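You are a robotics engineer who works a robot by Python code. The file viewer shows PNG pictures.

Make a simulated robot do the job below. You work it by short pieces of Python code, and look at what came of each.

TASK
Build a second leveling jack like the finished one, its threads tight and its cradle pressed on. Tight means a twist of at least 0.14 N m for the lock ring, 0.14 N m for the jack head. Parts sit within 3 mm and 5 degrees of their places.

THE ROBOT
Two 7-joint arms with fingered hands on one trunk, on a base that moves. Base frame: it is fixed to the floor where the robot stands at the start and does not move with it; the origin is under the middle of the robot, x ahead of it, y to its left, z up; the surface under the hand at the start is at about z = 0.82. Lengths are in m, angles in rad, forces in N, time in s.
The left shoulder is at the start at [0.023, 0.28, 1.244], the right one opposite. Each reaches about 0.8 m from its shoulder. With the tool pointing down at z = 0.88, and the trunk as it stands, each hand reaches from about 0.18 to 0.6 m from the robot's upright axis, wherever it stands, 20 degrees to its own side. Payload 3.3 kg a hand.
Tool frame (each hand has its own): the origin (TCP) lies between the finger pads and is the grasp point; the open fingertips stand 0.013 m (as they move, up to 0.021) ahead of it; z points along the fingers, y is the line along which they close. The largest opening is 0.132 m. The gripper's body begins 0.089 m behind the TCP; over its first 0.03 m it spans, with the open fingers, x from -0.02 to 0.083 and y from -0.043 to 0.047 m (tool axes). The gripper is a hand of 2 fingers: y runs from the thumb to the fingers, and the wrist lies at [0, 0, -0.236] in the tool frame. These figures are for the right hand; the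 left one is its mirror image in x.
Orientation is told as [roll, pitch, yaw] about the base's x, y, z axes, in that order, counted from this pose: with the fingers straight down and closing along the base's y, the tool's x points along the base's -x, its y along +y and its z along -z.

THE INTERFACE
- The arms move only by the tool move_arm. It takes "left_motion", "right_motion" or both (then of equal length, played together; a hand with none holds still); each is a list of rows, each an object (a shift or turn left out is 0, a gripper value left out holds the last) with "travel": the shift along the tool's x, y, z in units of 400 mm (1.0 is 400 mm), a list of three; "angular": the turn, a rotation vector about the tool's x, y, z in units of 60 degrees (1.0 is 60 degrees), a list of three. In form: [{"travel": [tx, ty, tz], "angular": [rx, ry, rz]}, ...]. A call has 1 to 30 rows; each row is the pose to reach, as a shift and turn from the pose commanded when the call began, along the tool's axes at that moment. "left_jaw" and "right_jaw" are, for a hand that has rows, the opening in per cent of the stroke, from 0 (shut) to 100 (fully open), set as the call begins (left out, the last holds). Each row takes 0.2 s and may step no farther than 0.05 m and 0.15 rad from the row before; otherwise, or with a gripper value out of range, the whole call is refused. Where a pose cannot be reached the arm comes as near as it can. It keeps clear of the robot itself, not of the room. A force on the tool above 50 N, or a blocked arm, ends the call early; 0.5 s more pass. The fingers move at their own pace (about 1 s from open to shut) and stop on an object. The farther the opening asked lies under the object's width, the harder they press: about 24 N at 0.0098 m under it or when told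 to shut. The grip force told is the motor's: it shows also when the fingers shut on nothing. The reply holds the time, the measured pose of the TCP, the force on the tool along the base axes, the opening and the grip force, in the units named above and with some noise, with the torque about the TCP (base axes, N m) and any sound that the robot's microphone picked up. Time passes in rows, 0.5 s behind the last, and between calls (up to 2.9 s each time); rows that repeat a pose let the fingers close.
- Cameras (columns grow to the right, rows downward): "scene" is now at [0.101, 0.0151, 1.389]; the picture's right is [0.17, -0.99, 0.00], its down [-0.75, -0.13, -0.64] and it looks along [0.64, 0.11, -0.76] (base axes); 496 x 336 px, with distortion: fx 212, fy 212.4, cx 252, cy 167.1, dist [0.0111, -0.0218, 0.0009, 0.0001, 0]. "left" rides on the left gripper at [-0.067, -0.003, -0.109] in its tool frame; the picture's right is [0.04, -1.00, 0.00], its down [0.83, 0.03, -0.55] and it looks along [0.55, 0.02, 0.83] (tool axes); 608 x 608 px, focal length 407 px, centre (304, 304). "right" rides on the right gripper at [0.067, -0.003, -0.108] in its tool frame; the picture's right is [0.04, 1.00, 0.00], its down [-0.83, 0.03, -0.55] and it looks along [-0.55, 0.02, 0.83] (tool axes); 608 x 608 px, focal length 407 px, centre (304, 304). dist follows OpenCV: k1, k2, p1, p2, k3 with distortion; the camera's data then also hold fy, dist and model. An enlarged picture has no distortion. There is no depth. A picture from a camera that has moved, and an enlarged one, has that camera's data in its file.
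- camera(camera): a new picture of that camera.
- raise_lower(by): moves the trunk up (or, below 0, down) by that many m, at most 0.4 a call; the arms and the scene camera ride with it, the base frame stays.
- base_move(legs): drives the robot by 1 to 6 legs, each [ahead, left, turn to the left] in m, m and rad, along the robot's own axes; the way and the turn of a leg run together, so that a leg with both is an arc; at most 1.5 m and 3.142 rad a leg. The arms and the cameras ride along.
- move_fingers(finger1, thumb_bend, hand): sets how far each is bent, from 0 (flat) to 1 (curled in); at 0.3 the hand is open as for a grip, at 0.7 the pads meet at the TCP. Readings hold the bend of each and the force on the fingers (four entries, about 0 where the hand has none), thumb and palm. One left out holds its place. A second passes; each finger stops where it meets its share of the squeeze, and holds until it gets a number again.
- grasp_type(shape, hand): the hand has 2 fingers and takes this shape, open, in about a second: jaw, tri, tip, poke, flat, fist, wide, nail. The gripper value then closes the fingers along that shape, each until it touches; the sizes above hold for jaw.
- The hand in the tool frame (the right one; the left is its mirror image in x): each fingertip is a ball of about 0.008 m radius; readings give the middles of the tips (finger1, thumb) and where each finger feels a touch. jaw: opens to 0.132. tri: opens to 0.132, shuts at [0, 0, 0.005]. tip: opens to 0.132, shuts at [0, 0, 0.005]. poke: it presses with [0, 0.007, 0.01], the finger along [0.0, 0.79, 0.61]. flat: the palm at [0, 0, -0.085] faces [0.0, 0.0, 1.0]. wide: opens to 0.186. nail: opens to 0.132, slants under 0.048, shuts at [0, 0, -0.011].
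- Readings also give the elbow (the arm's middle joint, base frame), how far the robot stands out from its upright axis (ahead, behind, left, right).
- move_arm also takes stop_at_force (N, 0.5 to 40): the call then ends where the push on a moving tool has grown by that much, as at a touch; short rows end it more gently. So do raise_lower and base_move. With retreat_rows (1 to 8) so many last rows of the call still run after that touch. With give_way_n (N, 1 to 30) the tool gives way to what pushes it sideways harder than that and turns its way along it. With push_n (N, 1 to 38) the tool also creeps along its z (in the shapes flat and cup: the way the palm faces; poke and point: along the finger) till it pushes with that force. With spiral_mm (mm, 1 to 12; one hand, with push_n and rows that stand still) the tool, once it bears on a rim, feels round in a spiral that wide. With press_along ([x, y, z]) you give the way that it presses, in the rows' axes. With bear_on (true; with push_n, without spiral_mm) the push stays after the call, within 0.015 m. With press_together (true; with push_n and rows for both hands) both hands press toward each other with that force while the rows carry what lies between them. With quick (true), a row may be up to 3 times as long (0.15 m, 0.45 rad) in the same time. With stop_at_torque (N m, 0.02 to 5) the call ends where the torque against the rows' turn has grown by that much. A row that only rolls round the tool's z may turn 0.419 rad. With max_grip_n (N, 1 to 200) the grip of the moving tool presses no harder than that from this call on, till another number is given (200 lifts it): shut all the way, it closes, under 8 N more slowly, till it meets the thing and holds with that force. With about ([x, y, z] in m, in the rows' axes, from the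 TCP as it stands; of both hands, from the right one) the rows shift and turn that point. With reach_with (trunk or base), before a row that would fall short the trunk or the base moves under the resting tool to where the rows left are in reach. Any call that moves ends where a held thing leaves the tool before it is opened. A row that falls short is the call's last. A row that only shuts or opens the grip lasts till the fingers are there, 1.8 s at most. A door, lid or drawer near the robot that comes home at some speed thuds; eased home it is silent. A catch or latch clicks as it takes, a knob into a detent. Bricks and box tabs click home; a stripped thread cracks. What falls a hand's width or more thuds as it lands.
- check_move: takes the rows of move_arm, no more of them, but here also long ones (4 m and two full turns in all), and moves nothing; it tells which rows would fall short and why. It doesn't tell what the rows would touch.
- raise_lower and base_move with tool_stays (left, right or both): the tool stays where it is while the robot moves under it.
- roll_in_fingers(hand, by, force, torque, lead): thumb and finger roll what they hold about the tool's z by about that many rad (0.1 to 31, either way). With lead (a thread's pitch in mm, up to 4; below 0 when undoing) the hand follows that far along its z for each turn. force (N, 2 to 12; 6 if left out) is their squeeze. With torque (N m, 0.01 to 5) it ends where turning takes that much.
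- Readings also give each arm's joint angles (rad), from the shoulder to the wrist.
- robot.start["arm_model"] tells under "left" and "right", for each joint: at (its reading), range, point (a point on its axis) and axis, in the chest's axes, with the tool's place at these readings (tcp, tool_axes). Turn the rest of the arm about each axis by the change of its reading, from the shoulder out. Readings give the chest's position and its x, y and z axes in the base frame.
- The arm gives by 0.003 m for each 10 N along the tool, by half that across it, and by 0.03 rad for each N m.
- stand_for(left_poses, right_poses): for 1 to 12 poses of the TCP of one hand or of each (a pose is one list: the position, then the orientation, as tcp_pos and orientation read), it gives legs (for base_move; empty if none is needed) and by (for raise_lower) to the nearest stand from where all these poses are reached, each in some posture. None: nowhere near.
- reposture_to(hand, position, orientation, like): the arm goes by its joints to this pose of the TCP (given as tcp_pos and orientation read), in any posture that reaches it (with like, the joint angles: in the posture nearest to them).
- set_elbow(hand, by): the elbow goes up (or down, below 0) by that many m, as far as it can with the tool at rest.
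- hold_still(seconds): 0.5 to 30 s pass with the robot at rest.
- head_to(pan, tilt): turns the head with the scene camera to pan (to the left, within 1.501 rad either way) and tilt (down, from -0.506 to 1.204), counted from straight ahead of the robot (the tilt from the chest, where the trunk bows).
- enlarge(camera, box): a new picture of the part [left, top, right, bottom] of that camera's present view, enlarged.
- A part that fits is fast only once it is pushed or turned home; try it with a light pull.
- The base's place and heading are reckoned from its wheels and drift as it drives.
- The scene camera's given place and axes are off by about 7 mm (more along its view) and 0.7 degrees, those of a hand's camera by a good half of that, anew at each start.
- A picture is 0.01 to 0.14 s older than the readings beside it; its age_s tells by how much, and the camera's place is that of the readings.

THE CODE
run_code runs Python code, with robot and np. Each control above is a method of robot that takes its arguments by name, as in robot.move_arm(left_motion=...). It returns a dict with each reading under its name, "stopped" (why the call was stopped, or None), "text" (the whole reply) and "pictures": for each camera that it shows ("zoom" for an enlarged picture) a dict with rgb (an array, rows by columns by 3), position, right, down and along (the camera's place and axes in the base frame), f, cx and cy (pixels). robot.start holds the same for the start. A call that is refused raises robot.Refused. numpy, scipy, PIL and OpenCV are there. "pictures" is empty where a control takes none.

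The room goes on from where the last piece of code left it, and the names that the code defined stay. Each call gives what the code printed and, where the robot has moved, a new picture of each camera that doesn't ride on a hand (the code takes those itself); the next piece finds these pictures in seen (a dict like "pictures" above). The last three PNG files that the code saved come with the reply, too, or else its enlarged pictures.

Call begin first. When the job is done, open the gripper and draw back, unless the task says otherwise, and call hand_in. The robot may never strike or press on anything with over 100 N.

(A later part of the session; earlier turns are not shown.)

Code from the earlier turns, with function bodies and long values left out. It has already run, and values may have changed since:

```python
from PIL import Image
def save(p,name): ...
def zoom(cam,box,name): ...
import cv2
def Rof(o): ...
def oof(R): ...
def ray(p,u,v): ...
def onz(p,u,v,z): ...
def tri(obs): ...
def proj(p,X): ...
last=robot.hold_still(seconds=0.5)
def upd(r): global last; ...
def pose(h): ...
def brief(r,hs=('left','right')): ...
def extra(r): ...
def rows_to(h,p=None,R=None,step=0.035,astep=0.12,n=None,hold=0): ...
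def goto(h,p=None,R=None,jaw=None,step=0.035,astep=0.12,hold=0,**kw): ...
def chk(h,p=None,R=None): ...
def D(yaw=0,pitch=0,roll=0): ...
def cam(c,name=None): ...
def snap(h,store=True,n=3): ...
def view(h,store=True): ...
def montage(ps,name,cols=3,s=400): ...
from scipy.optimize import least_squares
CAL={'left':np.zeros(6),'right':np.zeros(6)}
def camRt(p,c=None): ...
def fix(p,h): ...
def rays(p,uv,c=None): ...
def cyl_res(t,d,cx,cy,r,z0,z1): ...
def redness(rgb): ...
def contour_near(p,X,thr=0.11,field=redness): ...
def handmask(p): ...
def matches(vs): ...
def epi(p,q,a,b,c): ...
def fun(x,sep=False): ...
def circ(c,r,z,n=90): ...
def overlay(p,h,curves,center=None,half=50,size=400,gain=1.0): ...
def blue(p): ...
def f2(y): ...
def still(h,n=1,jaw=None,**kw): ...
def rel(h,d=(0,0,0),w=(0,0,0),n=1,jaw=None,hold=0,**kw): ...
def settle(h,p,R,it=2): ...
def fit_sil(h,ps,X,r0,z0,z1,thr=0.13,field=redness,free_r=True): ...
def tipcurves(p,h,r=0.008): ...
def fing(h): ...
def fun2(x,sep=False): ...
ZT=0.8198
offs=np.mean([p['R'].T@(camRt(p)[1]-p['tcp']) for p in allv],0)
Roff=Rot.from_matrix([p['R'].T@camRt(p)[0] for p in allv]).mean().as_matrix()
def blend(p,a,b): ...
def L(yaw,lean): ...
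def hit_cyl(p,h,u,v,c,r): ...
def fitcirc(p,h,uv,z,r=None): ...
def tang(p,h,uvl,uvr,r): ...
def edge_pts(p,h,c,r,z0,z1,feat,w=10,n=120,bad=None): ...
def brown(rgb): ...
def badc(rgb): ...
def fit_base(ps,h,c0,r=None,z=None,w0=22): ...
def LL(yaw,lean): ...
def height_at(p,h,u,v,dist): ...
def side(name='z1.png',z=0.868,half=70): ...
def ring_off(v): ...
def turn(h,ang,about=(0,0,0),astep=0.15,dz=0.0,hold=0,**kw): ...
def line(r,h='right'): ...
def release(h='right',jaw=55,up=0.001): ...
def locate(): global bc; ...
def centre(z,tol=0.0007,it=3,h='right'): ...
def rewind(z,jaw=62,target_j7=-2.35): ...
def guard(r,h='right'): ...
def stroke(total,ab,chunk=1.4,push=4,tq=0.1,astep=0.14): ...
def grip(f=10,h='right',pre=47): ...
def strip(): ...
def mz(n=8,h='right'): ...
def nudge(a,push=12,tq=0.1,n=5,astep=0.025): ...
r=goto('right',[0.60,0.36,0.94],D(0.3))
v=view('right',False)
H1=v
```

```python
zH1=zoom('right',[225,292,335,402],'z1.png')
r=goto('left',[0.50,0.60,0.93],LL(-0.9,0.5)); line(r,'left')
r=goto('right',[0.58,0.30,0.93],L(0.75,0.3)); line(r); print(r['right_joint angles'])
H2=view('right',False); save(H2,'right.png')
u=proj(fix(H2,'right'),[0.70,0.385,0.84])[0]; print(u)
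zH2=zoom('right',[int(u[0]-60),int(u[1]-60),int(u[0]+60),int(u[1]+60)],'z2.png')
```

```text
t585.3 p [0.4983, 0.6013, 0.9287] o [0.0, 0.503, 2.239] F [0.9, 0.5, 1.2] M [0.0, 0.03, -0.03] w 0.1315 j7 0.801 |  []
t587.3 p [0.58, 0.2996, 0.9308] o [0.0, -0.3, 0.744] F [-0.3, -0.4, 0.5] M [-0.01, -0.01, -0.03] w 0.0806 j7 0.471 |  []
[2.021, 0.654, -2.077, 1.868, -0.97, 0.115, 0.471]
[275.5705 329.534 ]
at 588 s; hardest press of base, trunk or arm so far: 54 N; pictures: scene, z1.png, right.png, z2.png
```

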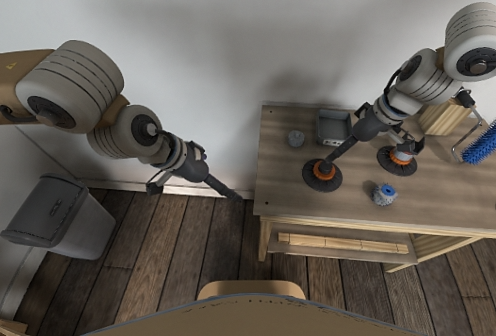

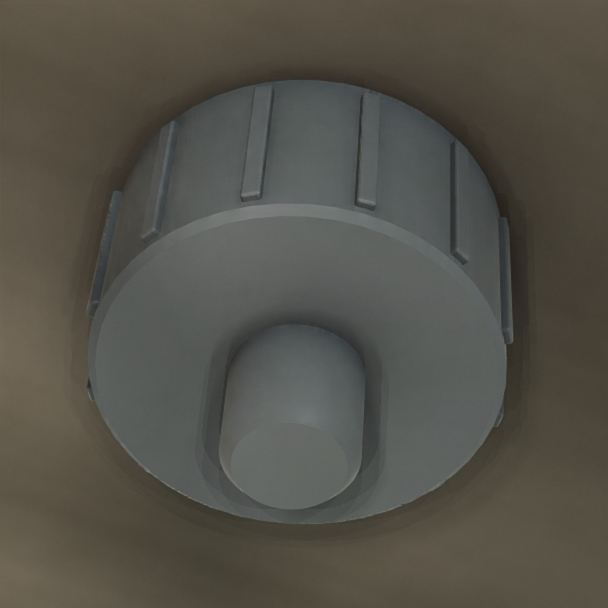

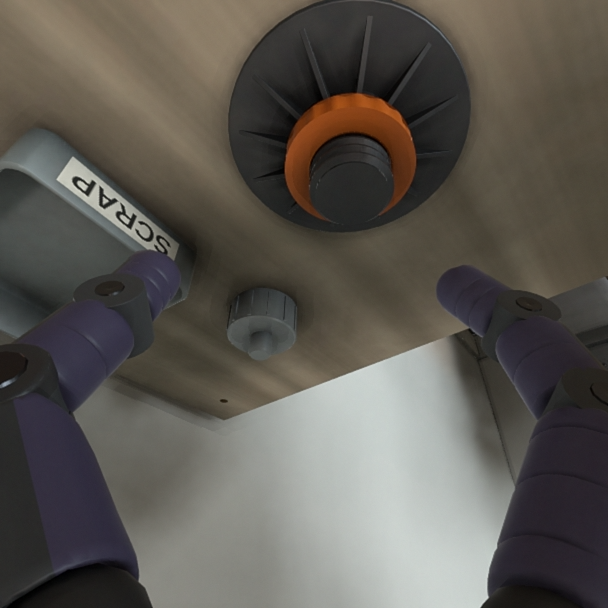

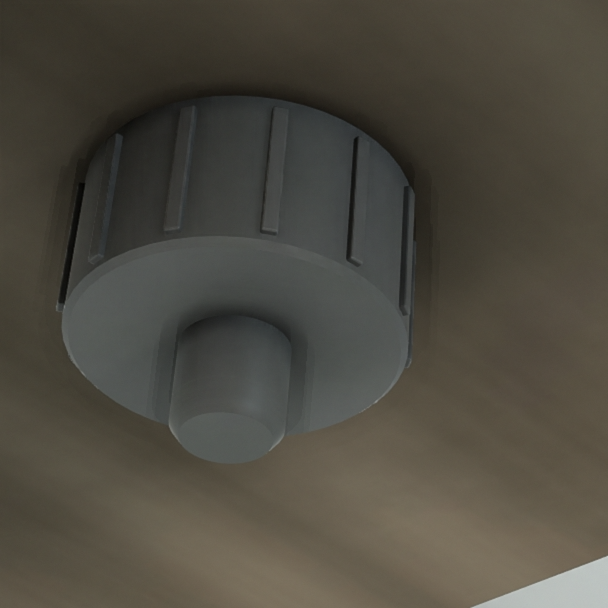

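```python
print('peg top',tri([(fix(zH1,'right'),290,466),(fix(zH2,'right'),226,437)]))
b1=fitcirc(zH1,'right',[(130,168),(200,103),(300,80),(420,110),(480,172)],ZT); print('bottom',b1)
b2=fitcirc(zH2,'right',[(90,160),(150,112),(230,96),(330,113),(400,170)],ZT); print('bottom',b2)
for z in (0.844,0.846,0.848):
    print(z,fitcirc(zH1,'right',[(88,350),(150,243),(290,203),(430,240),(507,370),(450,475),(300,523),(150,472)],z),fitcirc(zH2,'right',[(62,325),(110,261),(220,236),(350,266),(409,345),(370,408),(130,408)],z))
hc=(b1[0][:2]+b2[0][:2])/2
for z in (0.862,0.864,0.866,0.868): print(z,onz(fix(zH1,'right'),290,466,z),onz(fix(zH2,'right'),226,437,z))
print('tray corner',onz(fix(H1,'right'),188,300,0.853),onz(fix(H1,'right'),112,446,0.853))
```

```text
peg top (array([0.7087, 0.3799, 0.8601]), [0.0002, 0.0002])
bottom (array([0.7078, 0.3796, 0.0241]), np.float64(0.20083055239074332))
bottom (array([0.7088, 0.3797, 0.0243]), np.float64(0.30674510266421806))
0.844 (array([0.7084, 0.3799, 0.0245]), np.float64(0.2016798904870623)) (array([0.7093, 0.3805, 0.0245]), np.float64(0.24848034049069004))
0.846 (array([0.7067, 0.3795, 0.0242]), np.float64(0.19966980860865527)) (array([0.707 , 0.3787, 0.0242]), np.float64(0.24550954732312572))
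0.848 (array([0.705, 0.379, 0.024]), np.float64(0.19765972673962268)) (array([0.7047, 0.3769, 0.0239]), np.float64(0.2425387541933402))
0.862 [0.7066 0.3795 0.862 ] [0.7066 0.3781 0.862 ]
0.864 [0.7048 0.3791 0.864 ] [0.704  0.3762 0.864 ]
0.866 [0.703  0.3786 0.866 ] [0.7015 0.3743 0.866 ]
0.868 [0.7011 0.3781 0.868 ] [0.6989 0.3723 0.868 ]
tray corner [0.6774 0.3168 0.853 ] [0.8223 0.2897 0.853 ]
at 588 s; hardest press of base, trunk or arm so far: 54 N; pictures: none, as the robot has not moved
```

```python
hc=np.array([0.7084,0.3797])
Rh=L(0.7,0.55); tip=np.r_[hc,0.837]; pg=tip-0.005*Rh[:,2]; pre=pg+np.array([-0.012,-0.010,0.055])
chk('right',pre,Rh); chk('right',pg,Rh)
r=goto('right',pre+[-0.02,-0.02,0.03],Rh,jaw=50); r=goto('right',pre,Rh,step=0.015); line(r); print(r['right_joint angles'])
v=view('right',False); save(overlay(v,'right',[circ(hc,0.0243,ZT),circ(hc,0.0243,0.845)],size=608),'m.png')
```

```text
every row is in reach
right fingertips at the last pose, as now bent (base frame): [[0.664, 0.409, 0.892], [0.727, 0.334, 0.893]]
every row is in reach
right fingertips at the last pose, as now bent (base frame): [[0.676, 0.419, 0.837], [0.739, 0.343, 0.838]]
t590.1 p [0.6928, 0.366, 0.8962] o [-0.001, -0.552, 0.703] F [0.5, 0.0, 0.3] M [0.01, 0.02, -0.01] w 0.0651 j7 0.34 |  []
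[1.775, 0.473, -2.051, 1.461, -0.661, 0.023, 0.34]
at 591 s; hardest press of base, trunk or arm so far: 54 N; pictures: scene, m.png
```

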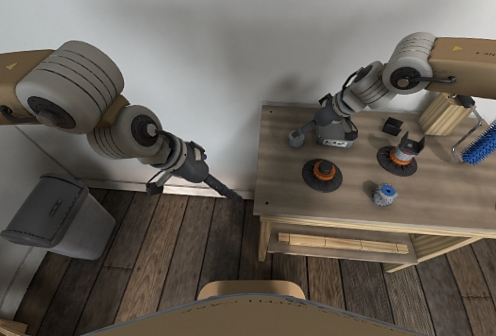

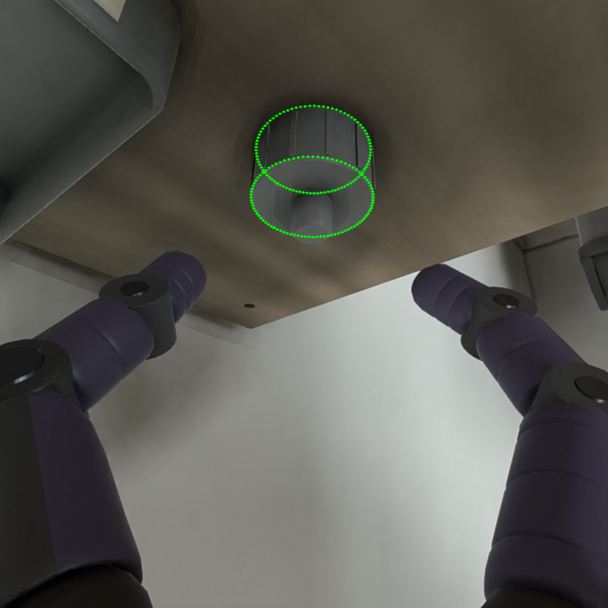

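```python
Rh=L(0.88,0.5); tip=np.r_[hc,0.838]; pg=tip-0.005*Rh[:,2]
r=goto('right',pg+[0,0,0.035],Rh,step=0.012); settle('right',pg+[0,0,0.035],Rh); line(last); print(last['right_joint angles'])
r=goto('right',pg,Rh,step=0.004,stop_at_force=3); line(r); print(r['right_joint angles']); guard(r)
v=view('right',False); save(overlay(v,'right',[circ(hc,0.0243,ZT),circ(hc,0.0243,0.845)]+tipcurves(v,'right'),size=608,gain=1.5),'m.png')
```

```text
t594.0 p [0.7062, 0.377, 0.8778] o [0.003, -0.502, 0.871] F [0.4, -0.8, 1.2] M [-0.01, -0.01, 0.02] w 0.0651 j7 0.141 |  []
[1.73, 0.354, -2.096, 1.208, -0.637, 0.246, 0.141]
t596.2 p [0.7083, 0.3793, 0.8404] o [0.005, -0.501, 0.877] F [0.1, -0.4, -0.3] M [0.02, -0.01, -0.01] w 0.0651 j7 0.101 |  []
[1.644, 0.323, -2.108, 1.129, -0.588, 0.239, 0.101]
at 597 s; hardest press of base, trunk or arm so far: 54 N; pictures: scene, m.png
```

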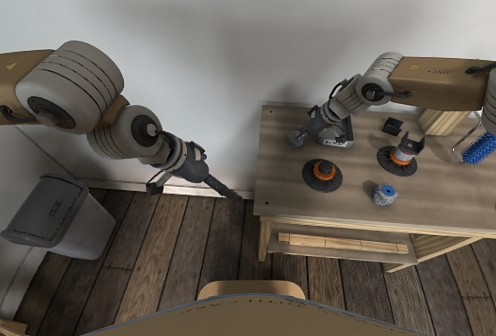

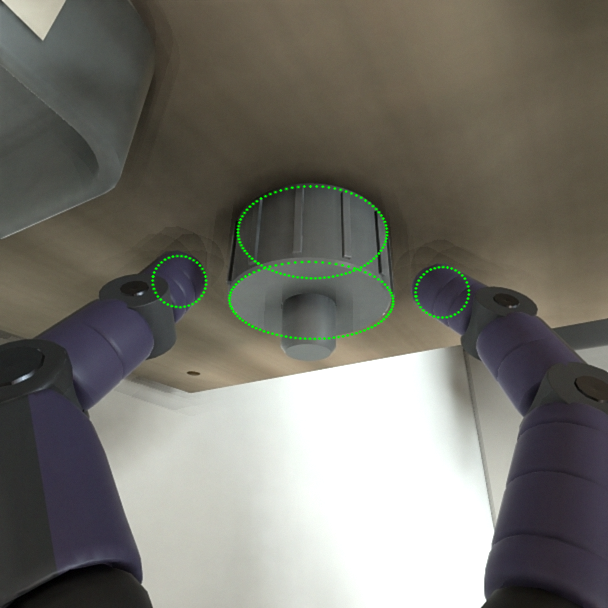

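```python
ab=grip(10,pre=42)
r=rel('right',[0,0,0.012],n=3); fing('right')
r=rel('right',[0,0,0.05],n=4); fing('right')
v=view('right',False); save(v,'right.png')
r=goto('right',[0.545,0.428,0.90],Rh,step=0.02); line(r); print(r['right_joint angles'])
r=goto('right',[0.545,0.428,0.85],Rh,step=0.012); line(r)
r=rel('right',[0,0,-0.016],n=20,stop_at_force=2.5); line(r); fing('right')
r=still('right',4,jaw=52); line(r)
r=rel('right',[0,0,0.055],n=5)
v=view('right',False); save(v,'z1.png')
```

```text
t599.7 p [0.7079, 0.3794, 0.8413] o [0.005, -0.501, 0.879] F [0.04, -0.13, -0.1] M [-0.02, -0.02, 0.01] w 0.0442 j7 0.101 |  []
   right w 0.0442 g 9.8 tips [[-0.0001, 0.0304, 0.0054], [0.0001, -0.0292, 0.0037]] ff [9.3, 0.0, 0.0, 0.0, 9.2, 0.0] touch [[0.0002, 0.026, 0.0045], [-0.0004, -0.023, 0.0046]] meanF [0.04, -0.13, -0.1]
   right w 0.0442 g 9.9 tips [[-0.0001, 0.0304, 0.0054], [0.0001, -0.0292, 0.0037]] ff [9.2, 0.0, 0.0, 0.1, 9.3, 0.0] touch [[-0.0002, 0.0251, 0.004], [-0.0006, -0.0231, 0.0048]] meanF None
   right w 0.0442 g 10.4 tips [[-0.0001, 0.0304, 0.0054], [0.0001, -0.0292, 0.0037]] ff [9.3, 0.0, 0.0, 0.0, 9.2, 0.1] touch [[0.0005, 0.0249, 0.0049], [0.0003, -0.0232, 0.0049]] meanF None
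t604.7 p [0.5439, 0.4272, 0.9013] o [0.0, -0.503, 0.886] F [0.2, -0.6, 0.8] M [-0.03, 0.01, -0.03] w 0.0442 j7 0.6 |  []
[1.859, 0.49, -2.014, 2.058, -0.775, -0.239, 0.6]
t606.1 p [0.5435, 0.4284, 0.8482] o [-0.001, -0.489, 0.881] F [-0.2, -0.1, -0.9] M [-0.01, -0.01, 0.01] w 0.0433 j7 0.506 |  []
t609.2 p [0.5459, 0.4284, 0.8393] o [-0.003, -0.491, 0.881] F [0.6, 0.3, 1.1] M [0.0, -0.01, -0.01] w 0.0434 j7 0.475 | stopped in row 13 (right hand): the force on the tool changed by as much as was asked; the []
   right w 0.0434 g 9.6 tips [[-0.0001, 0.0304, 0.0054], [0.0, -0.0299, 0.0055]] ff [9.8, 0.0, 0.0, 0.0, 9.6, 0.0] touch [[0.0007, 0.0238, 0.0043], [0.0, -0.0238, 0.005]] meanF None
t611.0 p [0.5461, 0.4281, 0.8395] o [-0.003, -0.491, 0.881] F [0.01, -0.04, 0.78] M [0.0, 0.02, -0.01] w 0.0691 j7 0.475 |  []
at 613 s; hardest press of base, trunk or arm so far: 54 N; pictures: scene, right.png, z1.png
```

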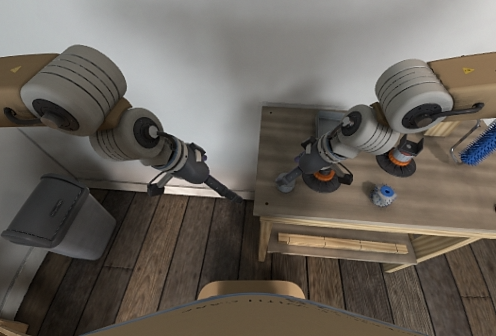

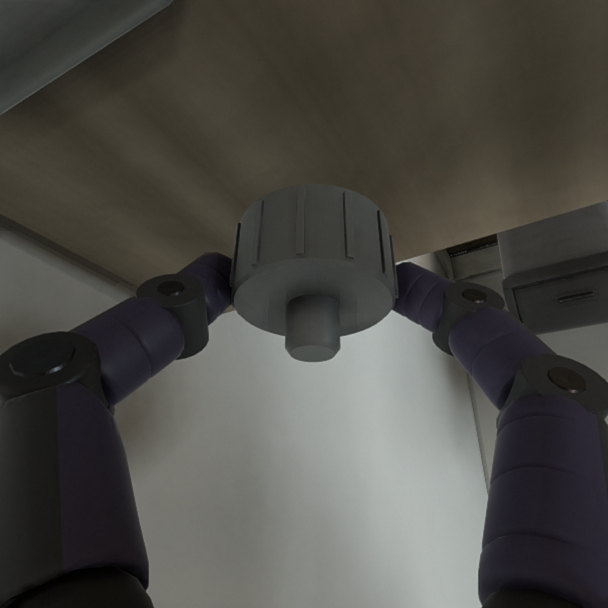

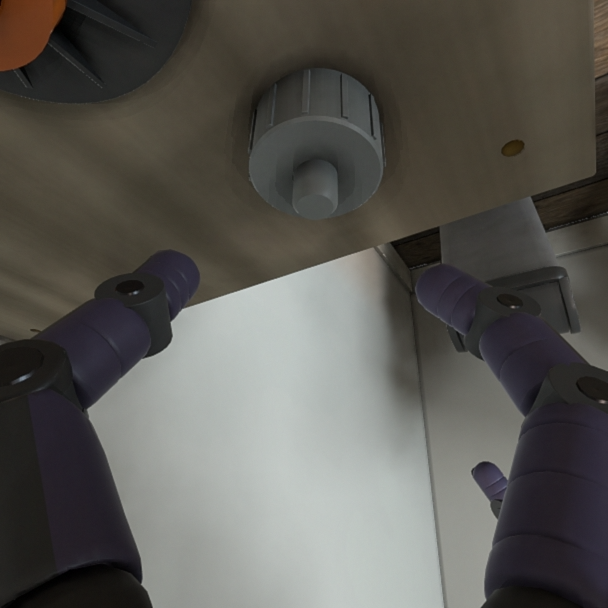

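```python
def fit_head(v,c0,z0,w0=14):
    y=np.r_[c0,0.0243]
    for w in (w0,7,4):
        e=edge_pts(v,'right',y[:2],y[2],z0,z0+0.0245,brown,w,bad=badc)
        s=least_squares(lambda y:cyl_res(*rays(v,e,CAL['right']),y[0],y[1],y[2],z0,z0+0.0245)*1000,y,loss='cauchy',f_scale=0.3 if w<10 else 1.0); y=s.x
    return y,round(float(np.median(abs(s.fun))),2),len(s.fun)
y,e,n=fit_head(v,[0.546,0.43],ZT); print(y,e,n); hc=y[:2].copy()
r=goto('right',np.r_[hc,0.89],D(1.2),step=0.02); line(r); print(r['right_joint angles'])
v=view('right',False); y,e,n=fit_head(v,hc,ZT); print(y,e,n,v['tcp']); hc=y[:2].copy()
d=np.r_[hc-v['tcp'][:2],0.855-v['tcp'][2]]; r=rel('right',d,n=5,hold=1)
v=view('right',False); y,e,n=fit_head(v,hc,ZT); print(y,e,n,v['tcp'],oof(v['R']),last['right_joint angles'])
save(overlay(v,'right',[circ(y,0.0243,ZT),circ(y,0.0243,0.845)]+tipcurves(v,'right'),v['tcp'],half=200,size=800,gain=1.4),'m.png')
```

```text
[0.5449 0.4287 0.0244] 0.12 120
t614.6 p [0.5451, 0.4294, 0.8903] o [-0.003, -0.001, 1.199] F [-0.9, 0.6, -0.2] M [-0.03, 0.02, -0.04] w 0.0691 j7 0.269 |  []
[1.906, 0.023, -2.079, 1.492, -1.093, 0.34, 0.269]
[0.545  0.4292 0.0247] 0.11 120 [0.5453 0.4295 0.8903]
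[0.5448 0.4285 0.0245] 0.11 120 [0.5451 0.4294 0.8543] [-0.003 -0.001  1.199] [1.845, 0.002, -2.138, 1.473, -1.026, 0.291, 0.278]
at 617 s; hardest press of base, trunk or arm so far: 54 N; pictures: scene, m.png
```

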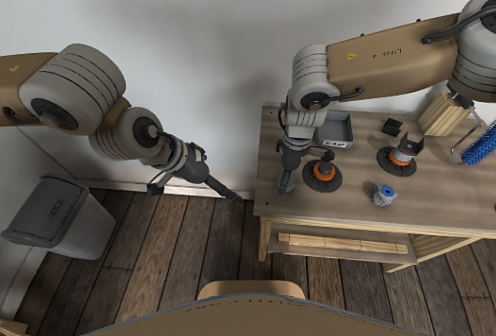

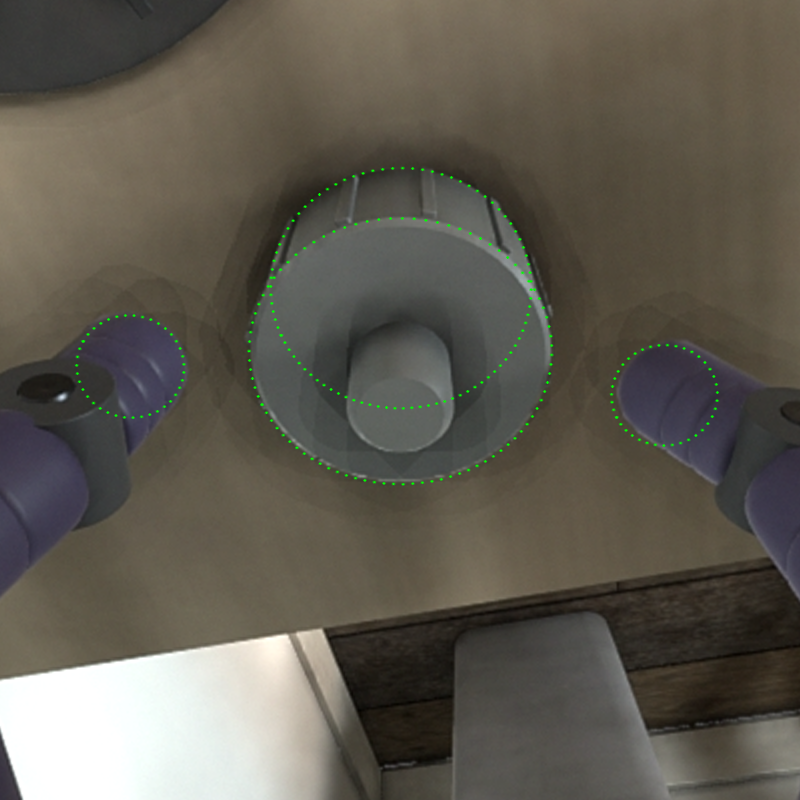

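```python
d=np.r_[y[:2]-v['tcp'][:2],0.8415-v['tcp'][2]]; r=rel('right',d,n=4,hold=1)
ab=grip(10,pre=42)
head_ref=view('right',False); y,e,n=fit_head(head_ref,hc,ZT); hb=head_ref['tcp'][2]-ZT; print(y,e,n,'in tool',head_ref['R'].T@(np.r_[y[:2],ZT]-head_ref['tcp']))
r=rel('right',[0,0,0.012],n=3); r=rel('right',[0,0,0.08],n=5); fing('right')
bc=np.array([0.575,0.316])
r=goto('right',np.r_[bc,0.935],D(2.4)); r=goto('right',np.r_[bc,0.93],D(3.5)); line(r); print(r['right_joint angles'])
r=goto('left',[0.53,0.52,0.90],LL(-1.3,0.6)); r=goto('left',[0.535,0.485,0.87],LL(-1.3,0.6)); line(r,'left')
v=view('right',False); y,e,n=fit_base([v],'right',bc); print(y,e,n); bc=y[:2].copy()
Image.fromarray(np.hstack([cv2.resize(p['rgb'][150:400,180:430],(600,600),interpolation=cv2.INTER_CUBIC) for p in (head_ref,v)])).save('m.png')
q=side(z=0.885,half=80)
```

```text
t621.2 p [0.5449, 0.428, 0.8421] o [-0.003, -0.001, 1.199] F [0.0, 0.21, -0.03] M [0.0, 0.01, -0.01] w 0.0448 j7 0.269 |  []
   right w 0.0448 g 10.6 tips [[0.0004, 0.0307, 0.0052], [-0.0001, -0.0297, 0.0046]] ff [8.7, 0.1, 0.1, 0.1, 8.7, 0.0] touch [[-0.0009, 0.0244, 0.0052], [0.0016, -0.024, 0.0042]] meanF [0.0, 0.21, -0.03]
[0.5444 0.4291 0.0246] 0.15 108 in tool [-0.0008  0.0011  0.0224]
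   right w 0.0448 g 9.6 tips [[0.0004, 0.0307, 0.0052], [-0.0001, -0.0297, 0.0046]] ff [8.6, 0.0, 0.0, 0.0, 8.7, 0.0] touch [[-0.0018, 0.0243, 0.0048], [0.0015, -0.0232, 0.003]] meanF None
t630.1 p [0.5748, 0.3167, 0.9303] o [-0.003, 0.001, -2.782] F [0.5, 0.4, -0.7] M [0.0, 0.0, -0.01] w 0.0452 j7 -2.255 |  []
[2.066, 0.279, -2.239, 1.562, -1.044, 0.452, -2.255]
t632.8 p [0.5357, 0.4857, 0.8695] o [-0.004, 0.604, 1.839] F [0.1, -0.9, -0.1] M [-0.02, 0.02, -0.01] w 0.1315 j7 -0.012 |  []
[0.5755 0.3188 0.057 ] 0.22 119
at 633 s; hardest press of base, trunk or arm so far: 54 N; pictures: scene, m.png, z1.png
```

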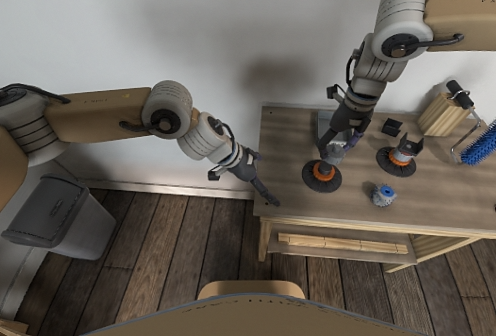

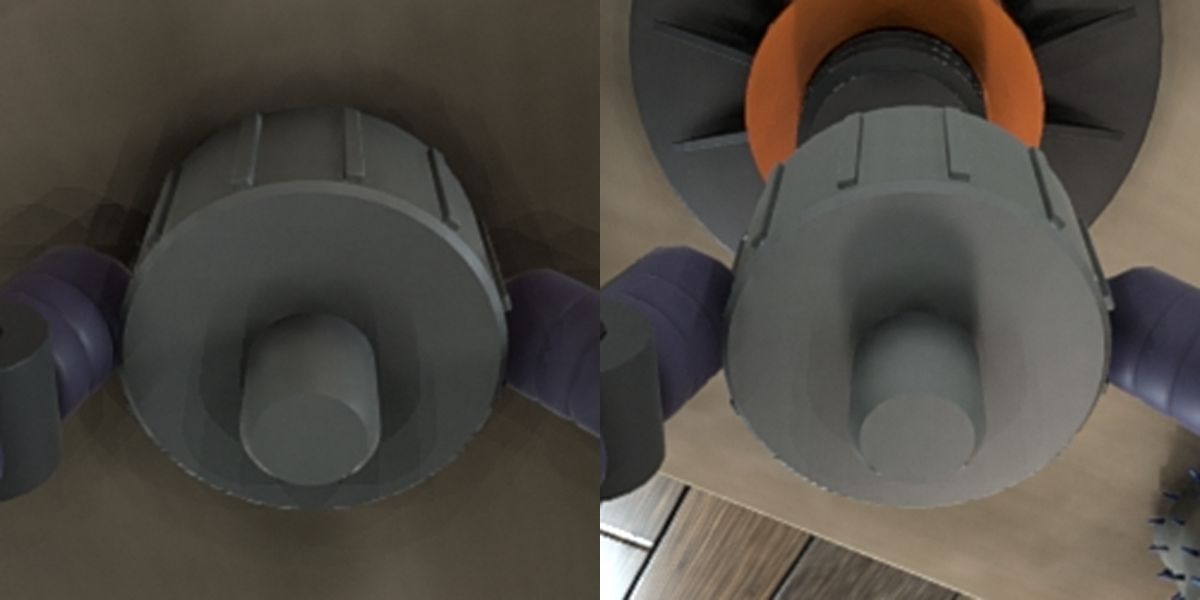

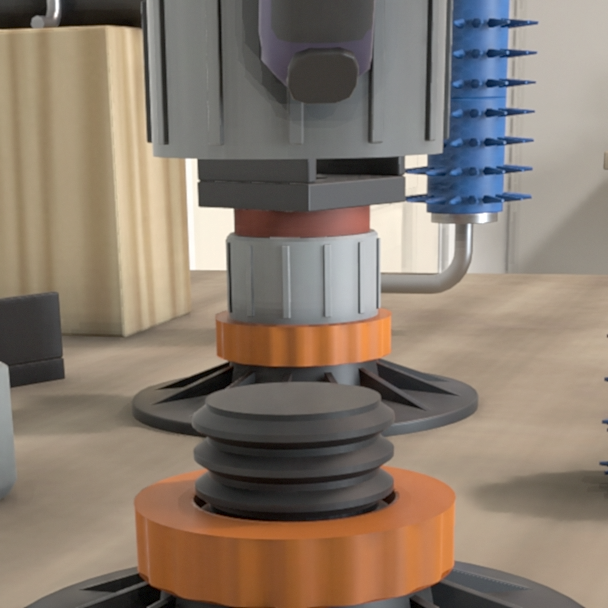

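```python
hoff=np.array([-0.0005,0.0016,0])
def align_head(z):
    v=view('right',False); y,e,n=fit_base([v],'right',bc,w0=12)
    Rc,t=camRt(v); Rt=Rc@Roff.T; tp=t-Rt@offs
    d=np.r_[y[:2]-(tp+Rt@hoff)[:2],z-v['tcp'][2]]; print(y,e,n,'d',d*1000)
    return v,d
v,d=align_head(0.90); r=rel('right',d,n=5,hold=1)
v,d=align_head(0.8935); r=rel('right',d,n=3,hold=1)
v,d=align_head(0.8935); line(last)
save(overlay(v,'right',[],v['tcp'],half=200,size=800,gain=1.4),'m.png')
q=side(z=0.872,half=60)
```

```text
[0.5755 0.3188 0.057 ] 0.24 119 d [  0.6741   5.1725 -30.5   ]
[0.5764 0.3192 0.0566] 0.17 107 d [ 0.5209 -0.2279 -6.6   ]
[0.5763 0.319  0.0567] 0.17 104 d [ 0.5116 -0.2601 -0.2   ]
t638.0 p [0.5773, 0.3204, 0.8937] o [-0.003, 0.001, -2.783] F [-0.12, 0.1, -0.45] M [0.01, 0.01, 0.03] w 0.0437 j7 -2.253 |  []
at 638 s; hardest press of base, trunk or arm so far: 54 N; pictures: scene, m.png, z1.png
```

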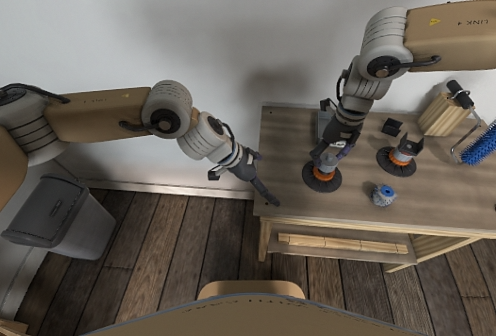

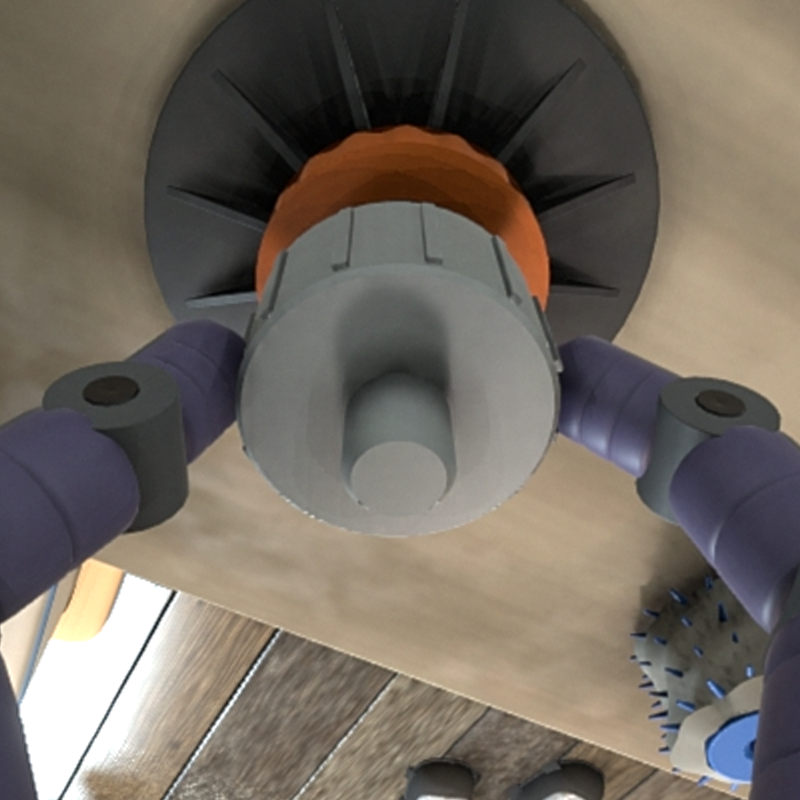

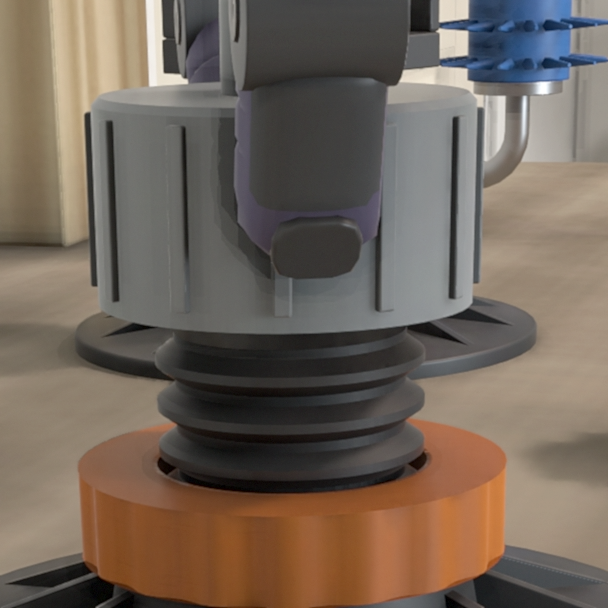

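```python
r=rel('right',[-0.0003,-0.0002,-0.010],n=16,stop_at_force=3); line(r)
r=still('right',10,push_n=4); line(r); fing('right')
q=side('z2.png',z=0.872,half=60)
ab=np.array([-0.0003,0.0014,0])
done,r=stroke(1.8,ab,chunk=0.6,tq=0.12,astep=0.1); print(done)
v=view('right',False); save(overlay(v,'right',[],v['tcp'],half=200,size=608,gain=1.4),'m.png')
q=side(z=0.872,half=60)
```

```text
t640.3 p [0.5769, 0.3215, 0.889] o [-0.001, 0.001, -2.783] F [-0.2, -0.1, 0.8] M [0.0, 0.01, 0.0] w 0.0436 j7 -2.255 | stopped in row 9 (right hand): the force on the tool changed by as much as was asked; the  []
t642.5 p [0.5767, 0.3214, 0.8885] o [-0.001, 0.003, -2.783] F [0.89, -0.05, 3.11] M [-0.02, -0.04, 0.01] w 0.0436 j7 -2.255 |  []
   right w 0.0436 g 10.4 tips [[0.0004, 0.0307, 0.0052], [-0.0001, -0.0297, 0.0046]] ff [9.6, 0.0, 0.0, 0.0, 8.6, 0.0] touch [[-0.0014, 0.0248, 0.005], [0.0008, -0.0237, 0.0043]] meanF [0.89, -0.05, 3.11]
t644.2 p [0.5773, 0.3207, 0.889] o [-0.002, -0.004, 2.905] F [-0.35, 0.07, 3.77] M [-0.03, 0.03, 0.03] w 0.0431 j7 -1.719 |  []
t646.0 p [0.5787, 0.3205, 0.8884] o [0.001, -0.007, 2.303] F [-0.37, -0.07, 3.77] M [-0.01, 0.02, 0.03] w 0.0431 j7 -1.173 |  []
t647.9 p [0.5779, 0.3197, 0.8898] o [0.002, -0.007, 1.705] F [0.7, 0.53, 3.61] M [0.01, -0.02, 0.04] w 0.0431 j7 -0.611 |  []
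1.7999999999999998
at 648 s; hardest press of base, trunk or arm so far: 54 N; pictures: scene, z2.png, m.png, z1.png
```

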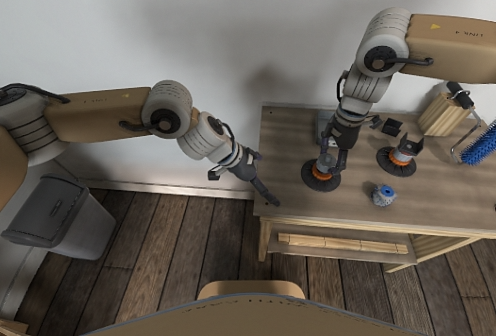

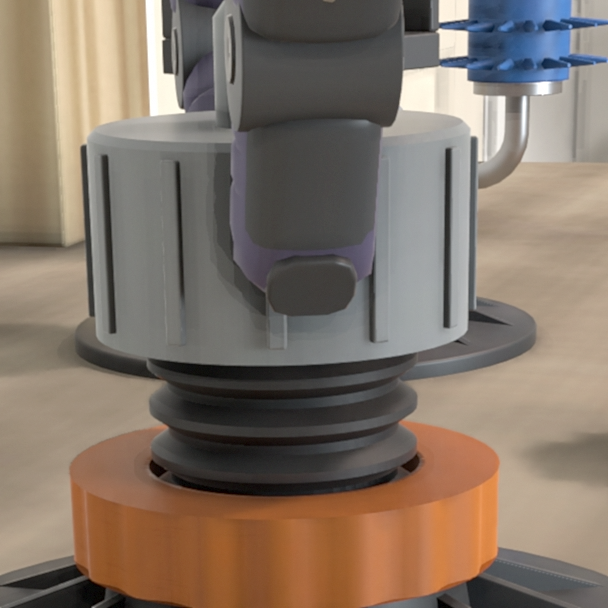

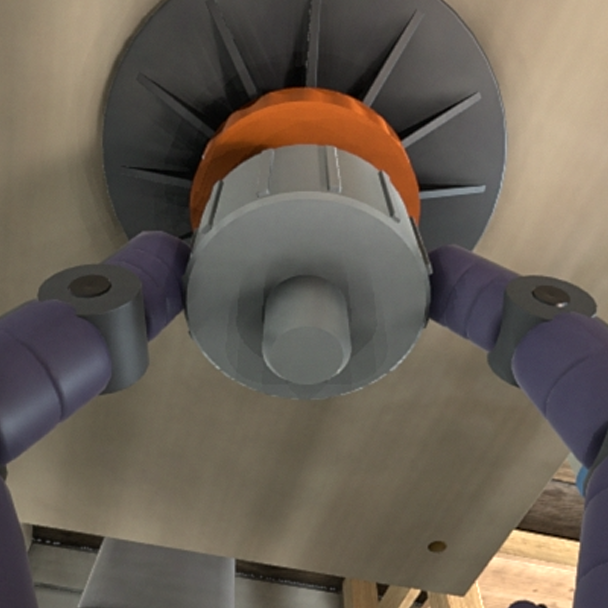

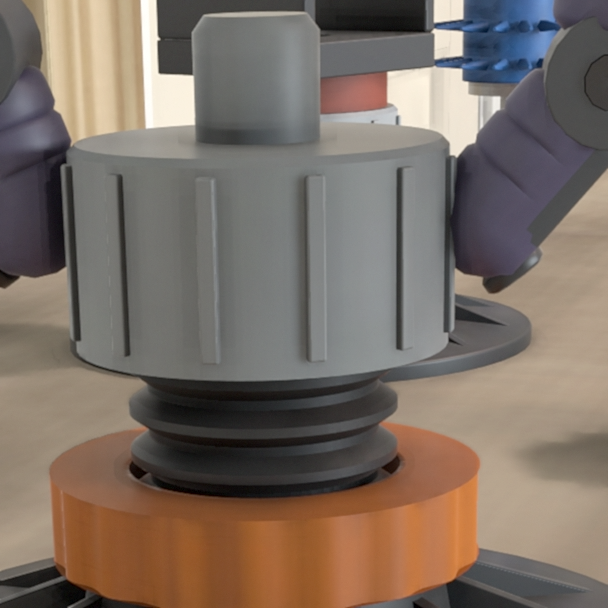

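```python
done,r=stroke(3.4,ab,chunk=1.2,tq=0.12,astep=0.12); print(done,r['right_joint angles'])
zhead=0.8674-0.006*(1.8+done)/(2*np.pi)
v,y=locate(); print(y)
q=side(z=0.868,half=60)
```

```text
t651.0 p [0.5774, 0.3173, 0.8874] o [0.005, -0.001, 0.498] F [0.05, 0.82, 3.04] M [0.0, -0.02, 0.04] w 0.0431 j7 0.532 |  []
t653.6 p [0.5752, 0.3192, 0.8854] o [0.003, 0.003, -0.698] F [0.01, 0.21, 3.27] M [-0.01, 0.0, 0.02] w 0.0431 j7 1.733 |  []
t656.2 p [0.5754, 0.3186, 0.8848] o [-0.004, 0.008, -1.7] F [-0.56, 0.64, 3.3] M [-0.02, -0.02, 0.04] w 0.0428 j7 2.731 |  []
3.4 [1.655, 0.365, -1.682, 1.401, -1.484, 0.072, 2.731]
[0.5765 0.3191 0.0575]
at 657 s; hardest press of base, trunk or arm so far: 54 N; pictures: scene, z1.png
```

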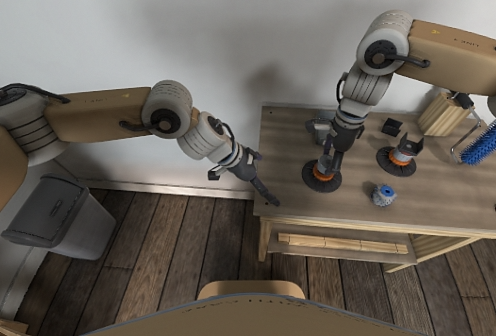

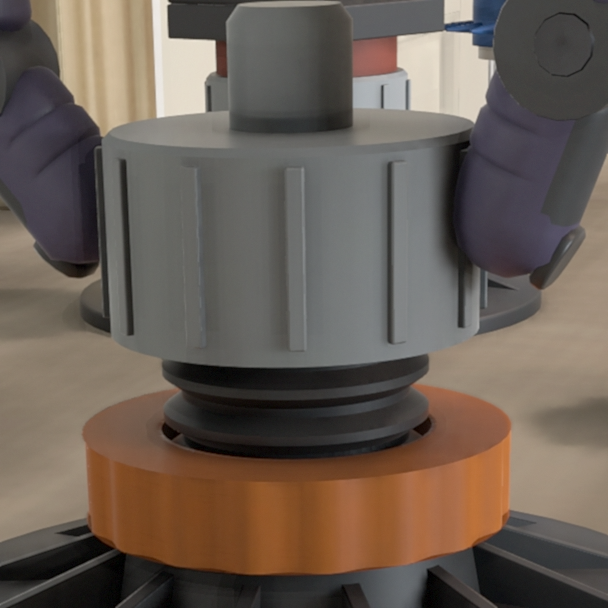

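```python
for k in range(2):
    v=rewind(zhead+0.0215,jaw=56); ab=grip(10,pre=41)
    done,r=stroke(5.4,ab,chunk=1.35,tq=0.1,astep=0.12); zhead-=done*0.006/(2*np.pi); print(done,zhead,r['right_joint angles'])
    if r['stopped']: break
v,y=locate(); print(y)
q=side(z=0.86,half=70)
```

```text
t663.0 p [0.575, 0.3183, 0.8843] o [-0.006, -0.004, -2.583] F [-0.4, 0.5, 0.4] M [0.01, 0.02, 0.01] w 0.0742 j7 -2.456 |  []
  centre: axis [0.5763 0.3198] off [ 1.3  0.8 -0.7] tilt [0. 0. 0.]
  centre: axis [0.5768 0.3192] off [ 0.5 -1.   1.1] tilt [0. 0. 0.]
  centre: axis [0.5758 0.3189] off [-0.6 -1.2  0.3] tilt [0. 0. 0.]
t669.9 p [0.5761, 0.3183, 0.8842] o [-0.006, -0.004, -2.587] F [0.01, -0.15, -0.02] M [0.04, 0.02, -0.01] w 0.0435 j7 -2.456 |  []
   right w 0.0435 g 9.9 tips [[-0.0001, 0.0299, 0.0043], [0.0006, -0.0309, 0.0051]] ff [8.7, 0.1, 0.0, 0.0, 8.6, 0.0] touch [[-0.0006, 0.0235, 0.0047], [-0.0006, -0.0247, 0.0048]] meanF [0.01, -0.15, -0.02]
t673.1 p [0.5761, 0.3193, 0.883] o [-0.003, -0.003, 2.349] F [-0.14, -0.18, 3.62] M [0.0, -0.07, 0.03] w 0.0435 j7 -1.215 |  []
t676.1 p [0.5763, 0.3197, 0.8805] o [0.005, 0.0, 1.0] F [0.73, 0.4, 3.46] M [0.0, -0.06, 0.04] w 0.0433 j7 0.049 |  []
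t679.1 p [0.5762, 0.3193, 0.8804] o [0.0, 0.005, -0.35] F [-0.18, 0.2, 3.41] M [-0.04, 0.03, 0.04] w 0.0433 j7 1.358 |  []
t682.1 p [0.5767, 0.3199, 0.8793] o [-0.003, 0.007, -1.701] F [0.91, 0.1, 3.64] M [0.02, -0.04, 0.04] w 0.0432 j7 2.7 |  []
5.4 0.8572777456193553 [1.606, 0.36, -1.658, 1.365, -1.485, 0.031, 2.7]
t689.1 p [0.576, 0.3197, 0.8781] o [-0.005, 0.0, -2.581] F [1.1, -0.2, 0.0] M [-0.03, 0.0, -0.01] w 0.0747 j7 -2.466 |  []
  centre: axis [0.5776 0.3199] off [1.5 0.3 0.6] tilt [0. 0. 0.]
  centre: axis [0.5792 0.3198] off [ 1.3  1.6 -0.4] tilt [0. 0. 0.]
  centre: axis [0.5772 0.3203] off [-0.9 -0.6  1.1] tilt [0. 0. 0.]
t695.9 p [0.5782, 0.321, 0.879] o [-0.006, -0.002, -2.584] F [0.22, -0.1, -0.07] M [-0.02, 0.01, 0.01] w 0.0444 j7 -2.468 |  []
   right w 0.0444 g 10.3 tips [[-0.0004, 0.0293, 0.0049], [-0.0002, -0.0305, 0.0039]] ff [9.1, 0.0, 0.1, 0.0, 9.4, 0.0] touch [[-0.0012, 0.0252, 0.0047], [-0.001, -0.0246, 0.0044]] meanF [0.22, -0.1, -0.07]
t698.9 p [0.5772, 0.321, 0.876] o [0.0, -0.005, 2.345] F [-0.48, -0.79, 3.45] M [0.02, -0.01, 0.0] w 0.0443 j7 -1.236 |  []
t701.9 p [0.578, 0.3202, 0.8758] o [0.005, -0.005, 0.994] F [0.2, 0.41, 2.93] M [-0.01, -0.04, 0.02] w 0.0439 j7 0.031 |  []
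t704.9 p [0.5784, 0.3216, 0.8734] o [0.006, 0.0, -0.358] F [0.2, 0.29, 3.62] M [-0.04, -0.02, 0.04] w 0.0439 j7 1.344 |  []
t707.9 p [0.5791, 0.3201, 0.8729] o [0.0, 0.001, -1.705] F [1.04, 0.2, 3.62] M [0.02, -0.02, -0.02] w 0.0439 j7 2.69 |  []
5.4 0.8521211254631779 [1.569, 0.346, -1.641, 1.333, -1.485, -0.009, 2.69]
[0.5798 0.3201 0.0569]
at 709 s; hardest press of base, trunk or arm so far: 54 N; pictures: scene, z1.png
```

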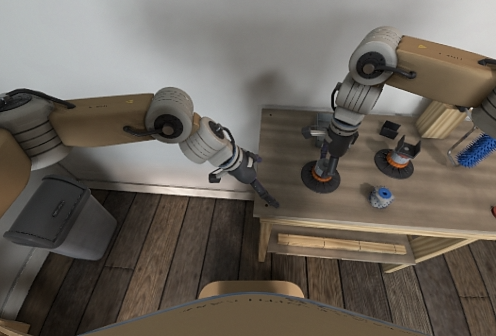

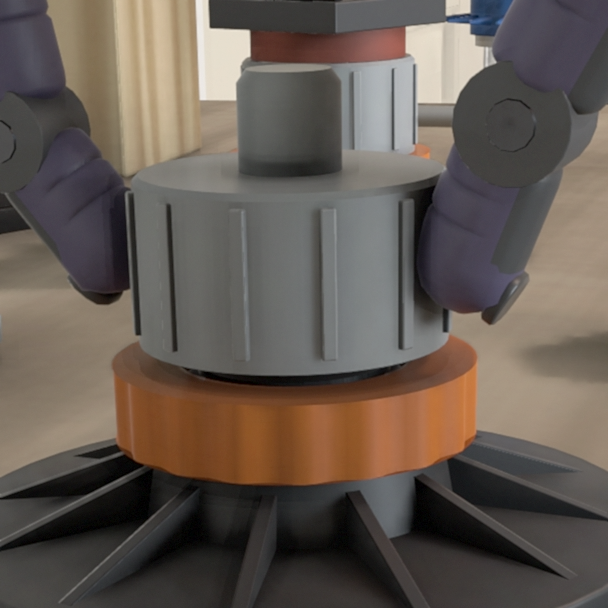

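```python
v=rewind(zhead+0.0225,jaw=56); ab=grip(20,pre=41)
r=still('right',10,push_n=12); line(r); print('rib',strip())
done,r=stroke(2.4,ab,chunk=0.8,push=12,tq=0.11,astep=0.06); zhead-=done*0.006/(2*np.pi); print(done,zhead,'rib',strip())
if not r['stopped']:
    for i in range(14):
        m,st=nudge(0.1,tq=0.11,n=4)
        if m>0.075 or st: break
q=side(z=0.86,half=70); save(cam('left'),'left.png'); save(cam('right'),'right.png')
```

```text
t715.5 p [0.579, 0.3203, 0.8722] o [0.0, -0.006, -2.583] F [-0.4, -0.4, -0.1] M [-0.03, 0.0, 0.01] w 0.0738 j7 -2.47 |  []
  centre: axis [0.5809 0.3192] off [ 2.  -1.6  2.7] tilt [0. 0. 0.]
  centre: axis [0.5794 0.3161] off [-0.8 -2.3 -0.6] tilt [0. 0. 0.]
  centre: axis [0.5806 0.3183] off [0.8 1.2 0. ] tilt [0. 0. 0.]
t722.4 p [0.5811, 0.3171, 0.873] o [-0.003, -0.005, -2.586] F [-0.13, 0.12, -0.18] M [0.0, 0.03, 0.01] w 0.0434 j7 -2.475 |  []
   right w 0.0434 g 20.0 tips [[-0.0005, 0.0294, 0.0048], [0.0008, -0.0301, 0.004]] ff [18.6, 0.0, 0.1, 0.0, 18.5, 0.0] touch [[-0.0016, 0.0244, 0.0051], [0.001, -0.0238, 0.004]] meanF [-0.13, 0.12, -0.18]
t724.6 p [0.5819, 0.3171, 0.8721] o [-0.003, -0.003, -2.586] F [-0.56, -1.04, 10.72] M [0.02, 0.04, -0.05] w 0.0435 j7 -2.48 |  []
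rib -0.8
t728.0 p [0.58, 0.3181, 0.8706] o [-0.003, 0.002, 2.9] F [-0.07, -1.68, 12.07] M [-0.02, -0.03, 0.05] w 0.0441 j7 -1.759 |  []
t731.6 p [0.5818, 0.3176, 0.8705] o [-0.003, 0.001, 2.101] F [-0.47, -3.07, 11.43] M [-0.01, -0.01, 0.05] w 0.0441 j7 -1.026 |  []
t735.0 p [0.5801, 0.3171, 0.8686] o [-0.002, -0.001, 1.3] F [-1.35, -2.5, 11.81] M [-0.02, -0.02, 0.06] w 0.0441 j7 -0.276 |  []
2.4 0.8498292942826545 rib -0.7
yaw 1.198 z 0.8685 M0 0.02 M [-0.025 -0.06   0.025] F [-0.6 -2.4 11.1] [0.02, 0.03, 0.0, 0.05] rib -0.5 |  []
yaw 1.101 z 0.8677 M0 0.04 M [-0.055 -0.06   0.025] F [-0.8 -2.7 13. ] [0.05, 0.0, 0.04, 0.01] rib -0.1 |  []
yaw 1.006 z 0.8676 M0 -0.02 M [-0.022 -0.038  0.035] F [-0.9 -0.9 11.6] [0.03, 0.04, 0.05, 0.02] rib -0.6 |  []
yaw 0.903 z 0.8674 M0 0.04 M [-0.028 -0.015  0.03 ] F [-0.6 -0.7 12.6] [0.04, 0.0, 0.04, 0.04] rib -0.8 |  []
yaw 0.801 z 0.8674 M0 0.05 M [-0.032 -0.035  0.025] F [-0.8 -0.8 10.6] [0.02, 0.05, 0.01, 0.02] rib -1.1 |  []
yaw 0.703 z 0.8678 M0 0.03 M [-0.038 -0.002  0.032] F [-1.  -0.9 13.1] [0.03, 0.01, 0.04, 0.05] rib -0.3 |  []
yaw 0.606 z 0.8678 M0 0.08 M [-0.042  0.002  0.08 ] F [-1.1 -0.4 11.4] [0.07, 0.11, 0.07, 0.07] rib -0.8 |  []
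at 758 s; hardest press of base, trunk or arm so far: 54 N; pictures: scene, z1.png, left.png, right.png
```

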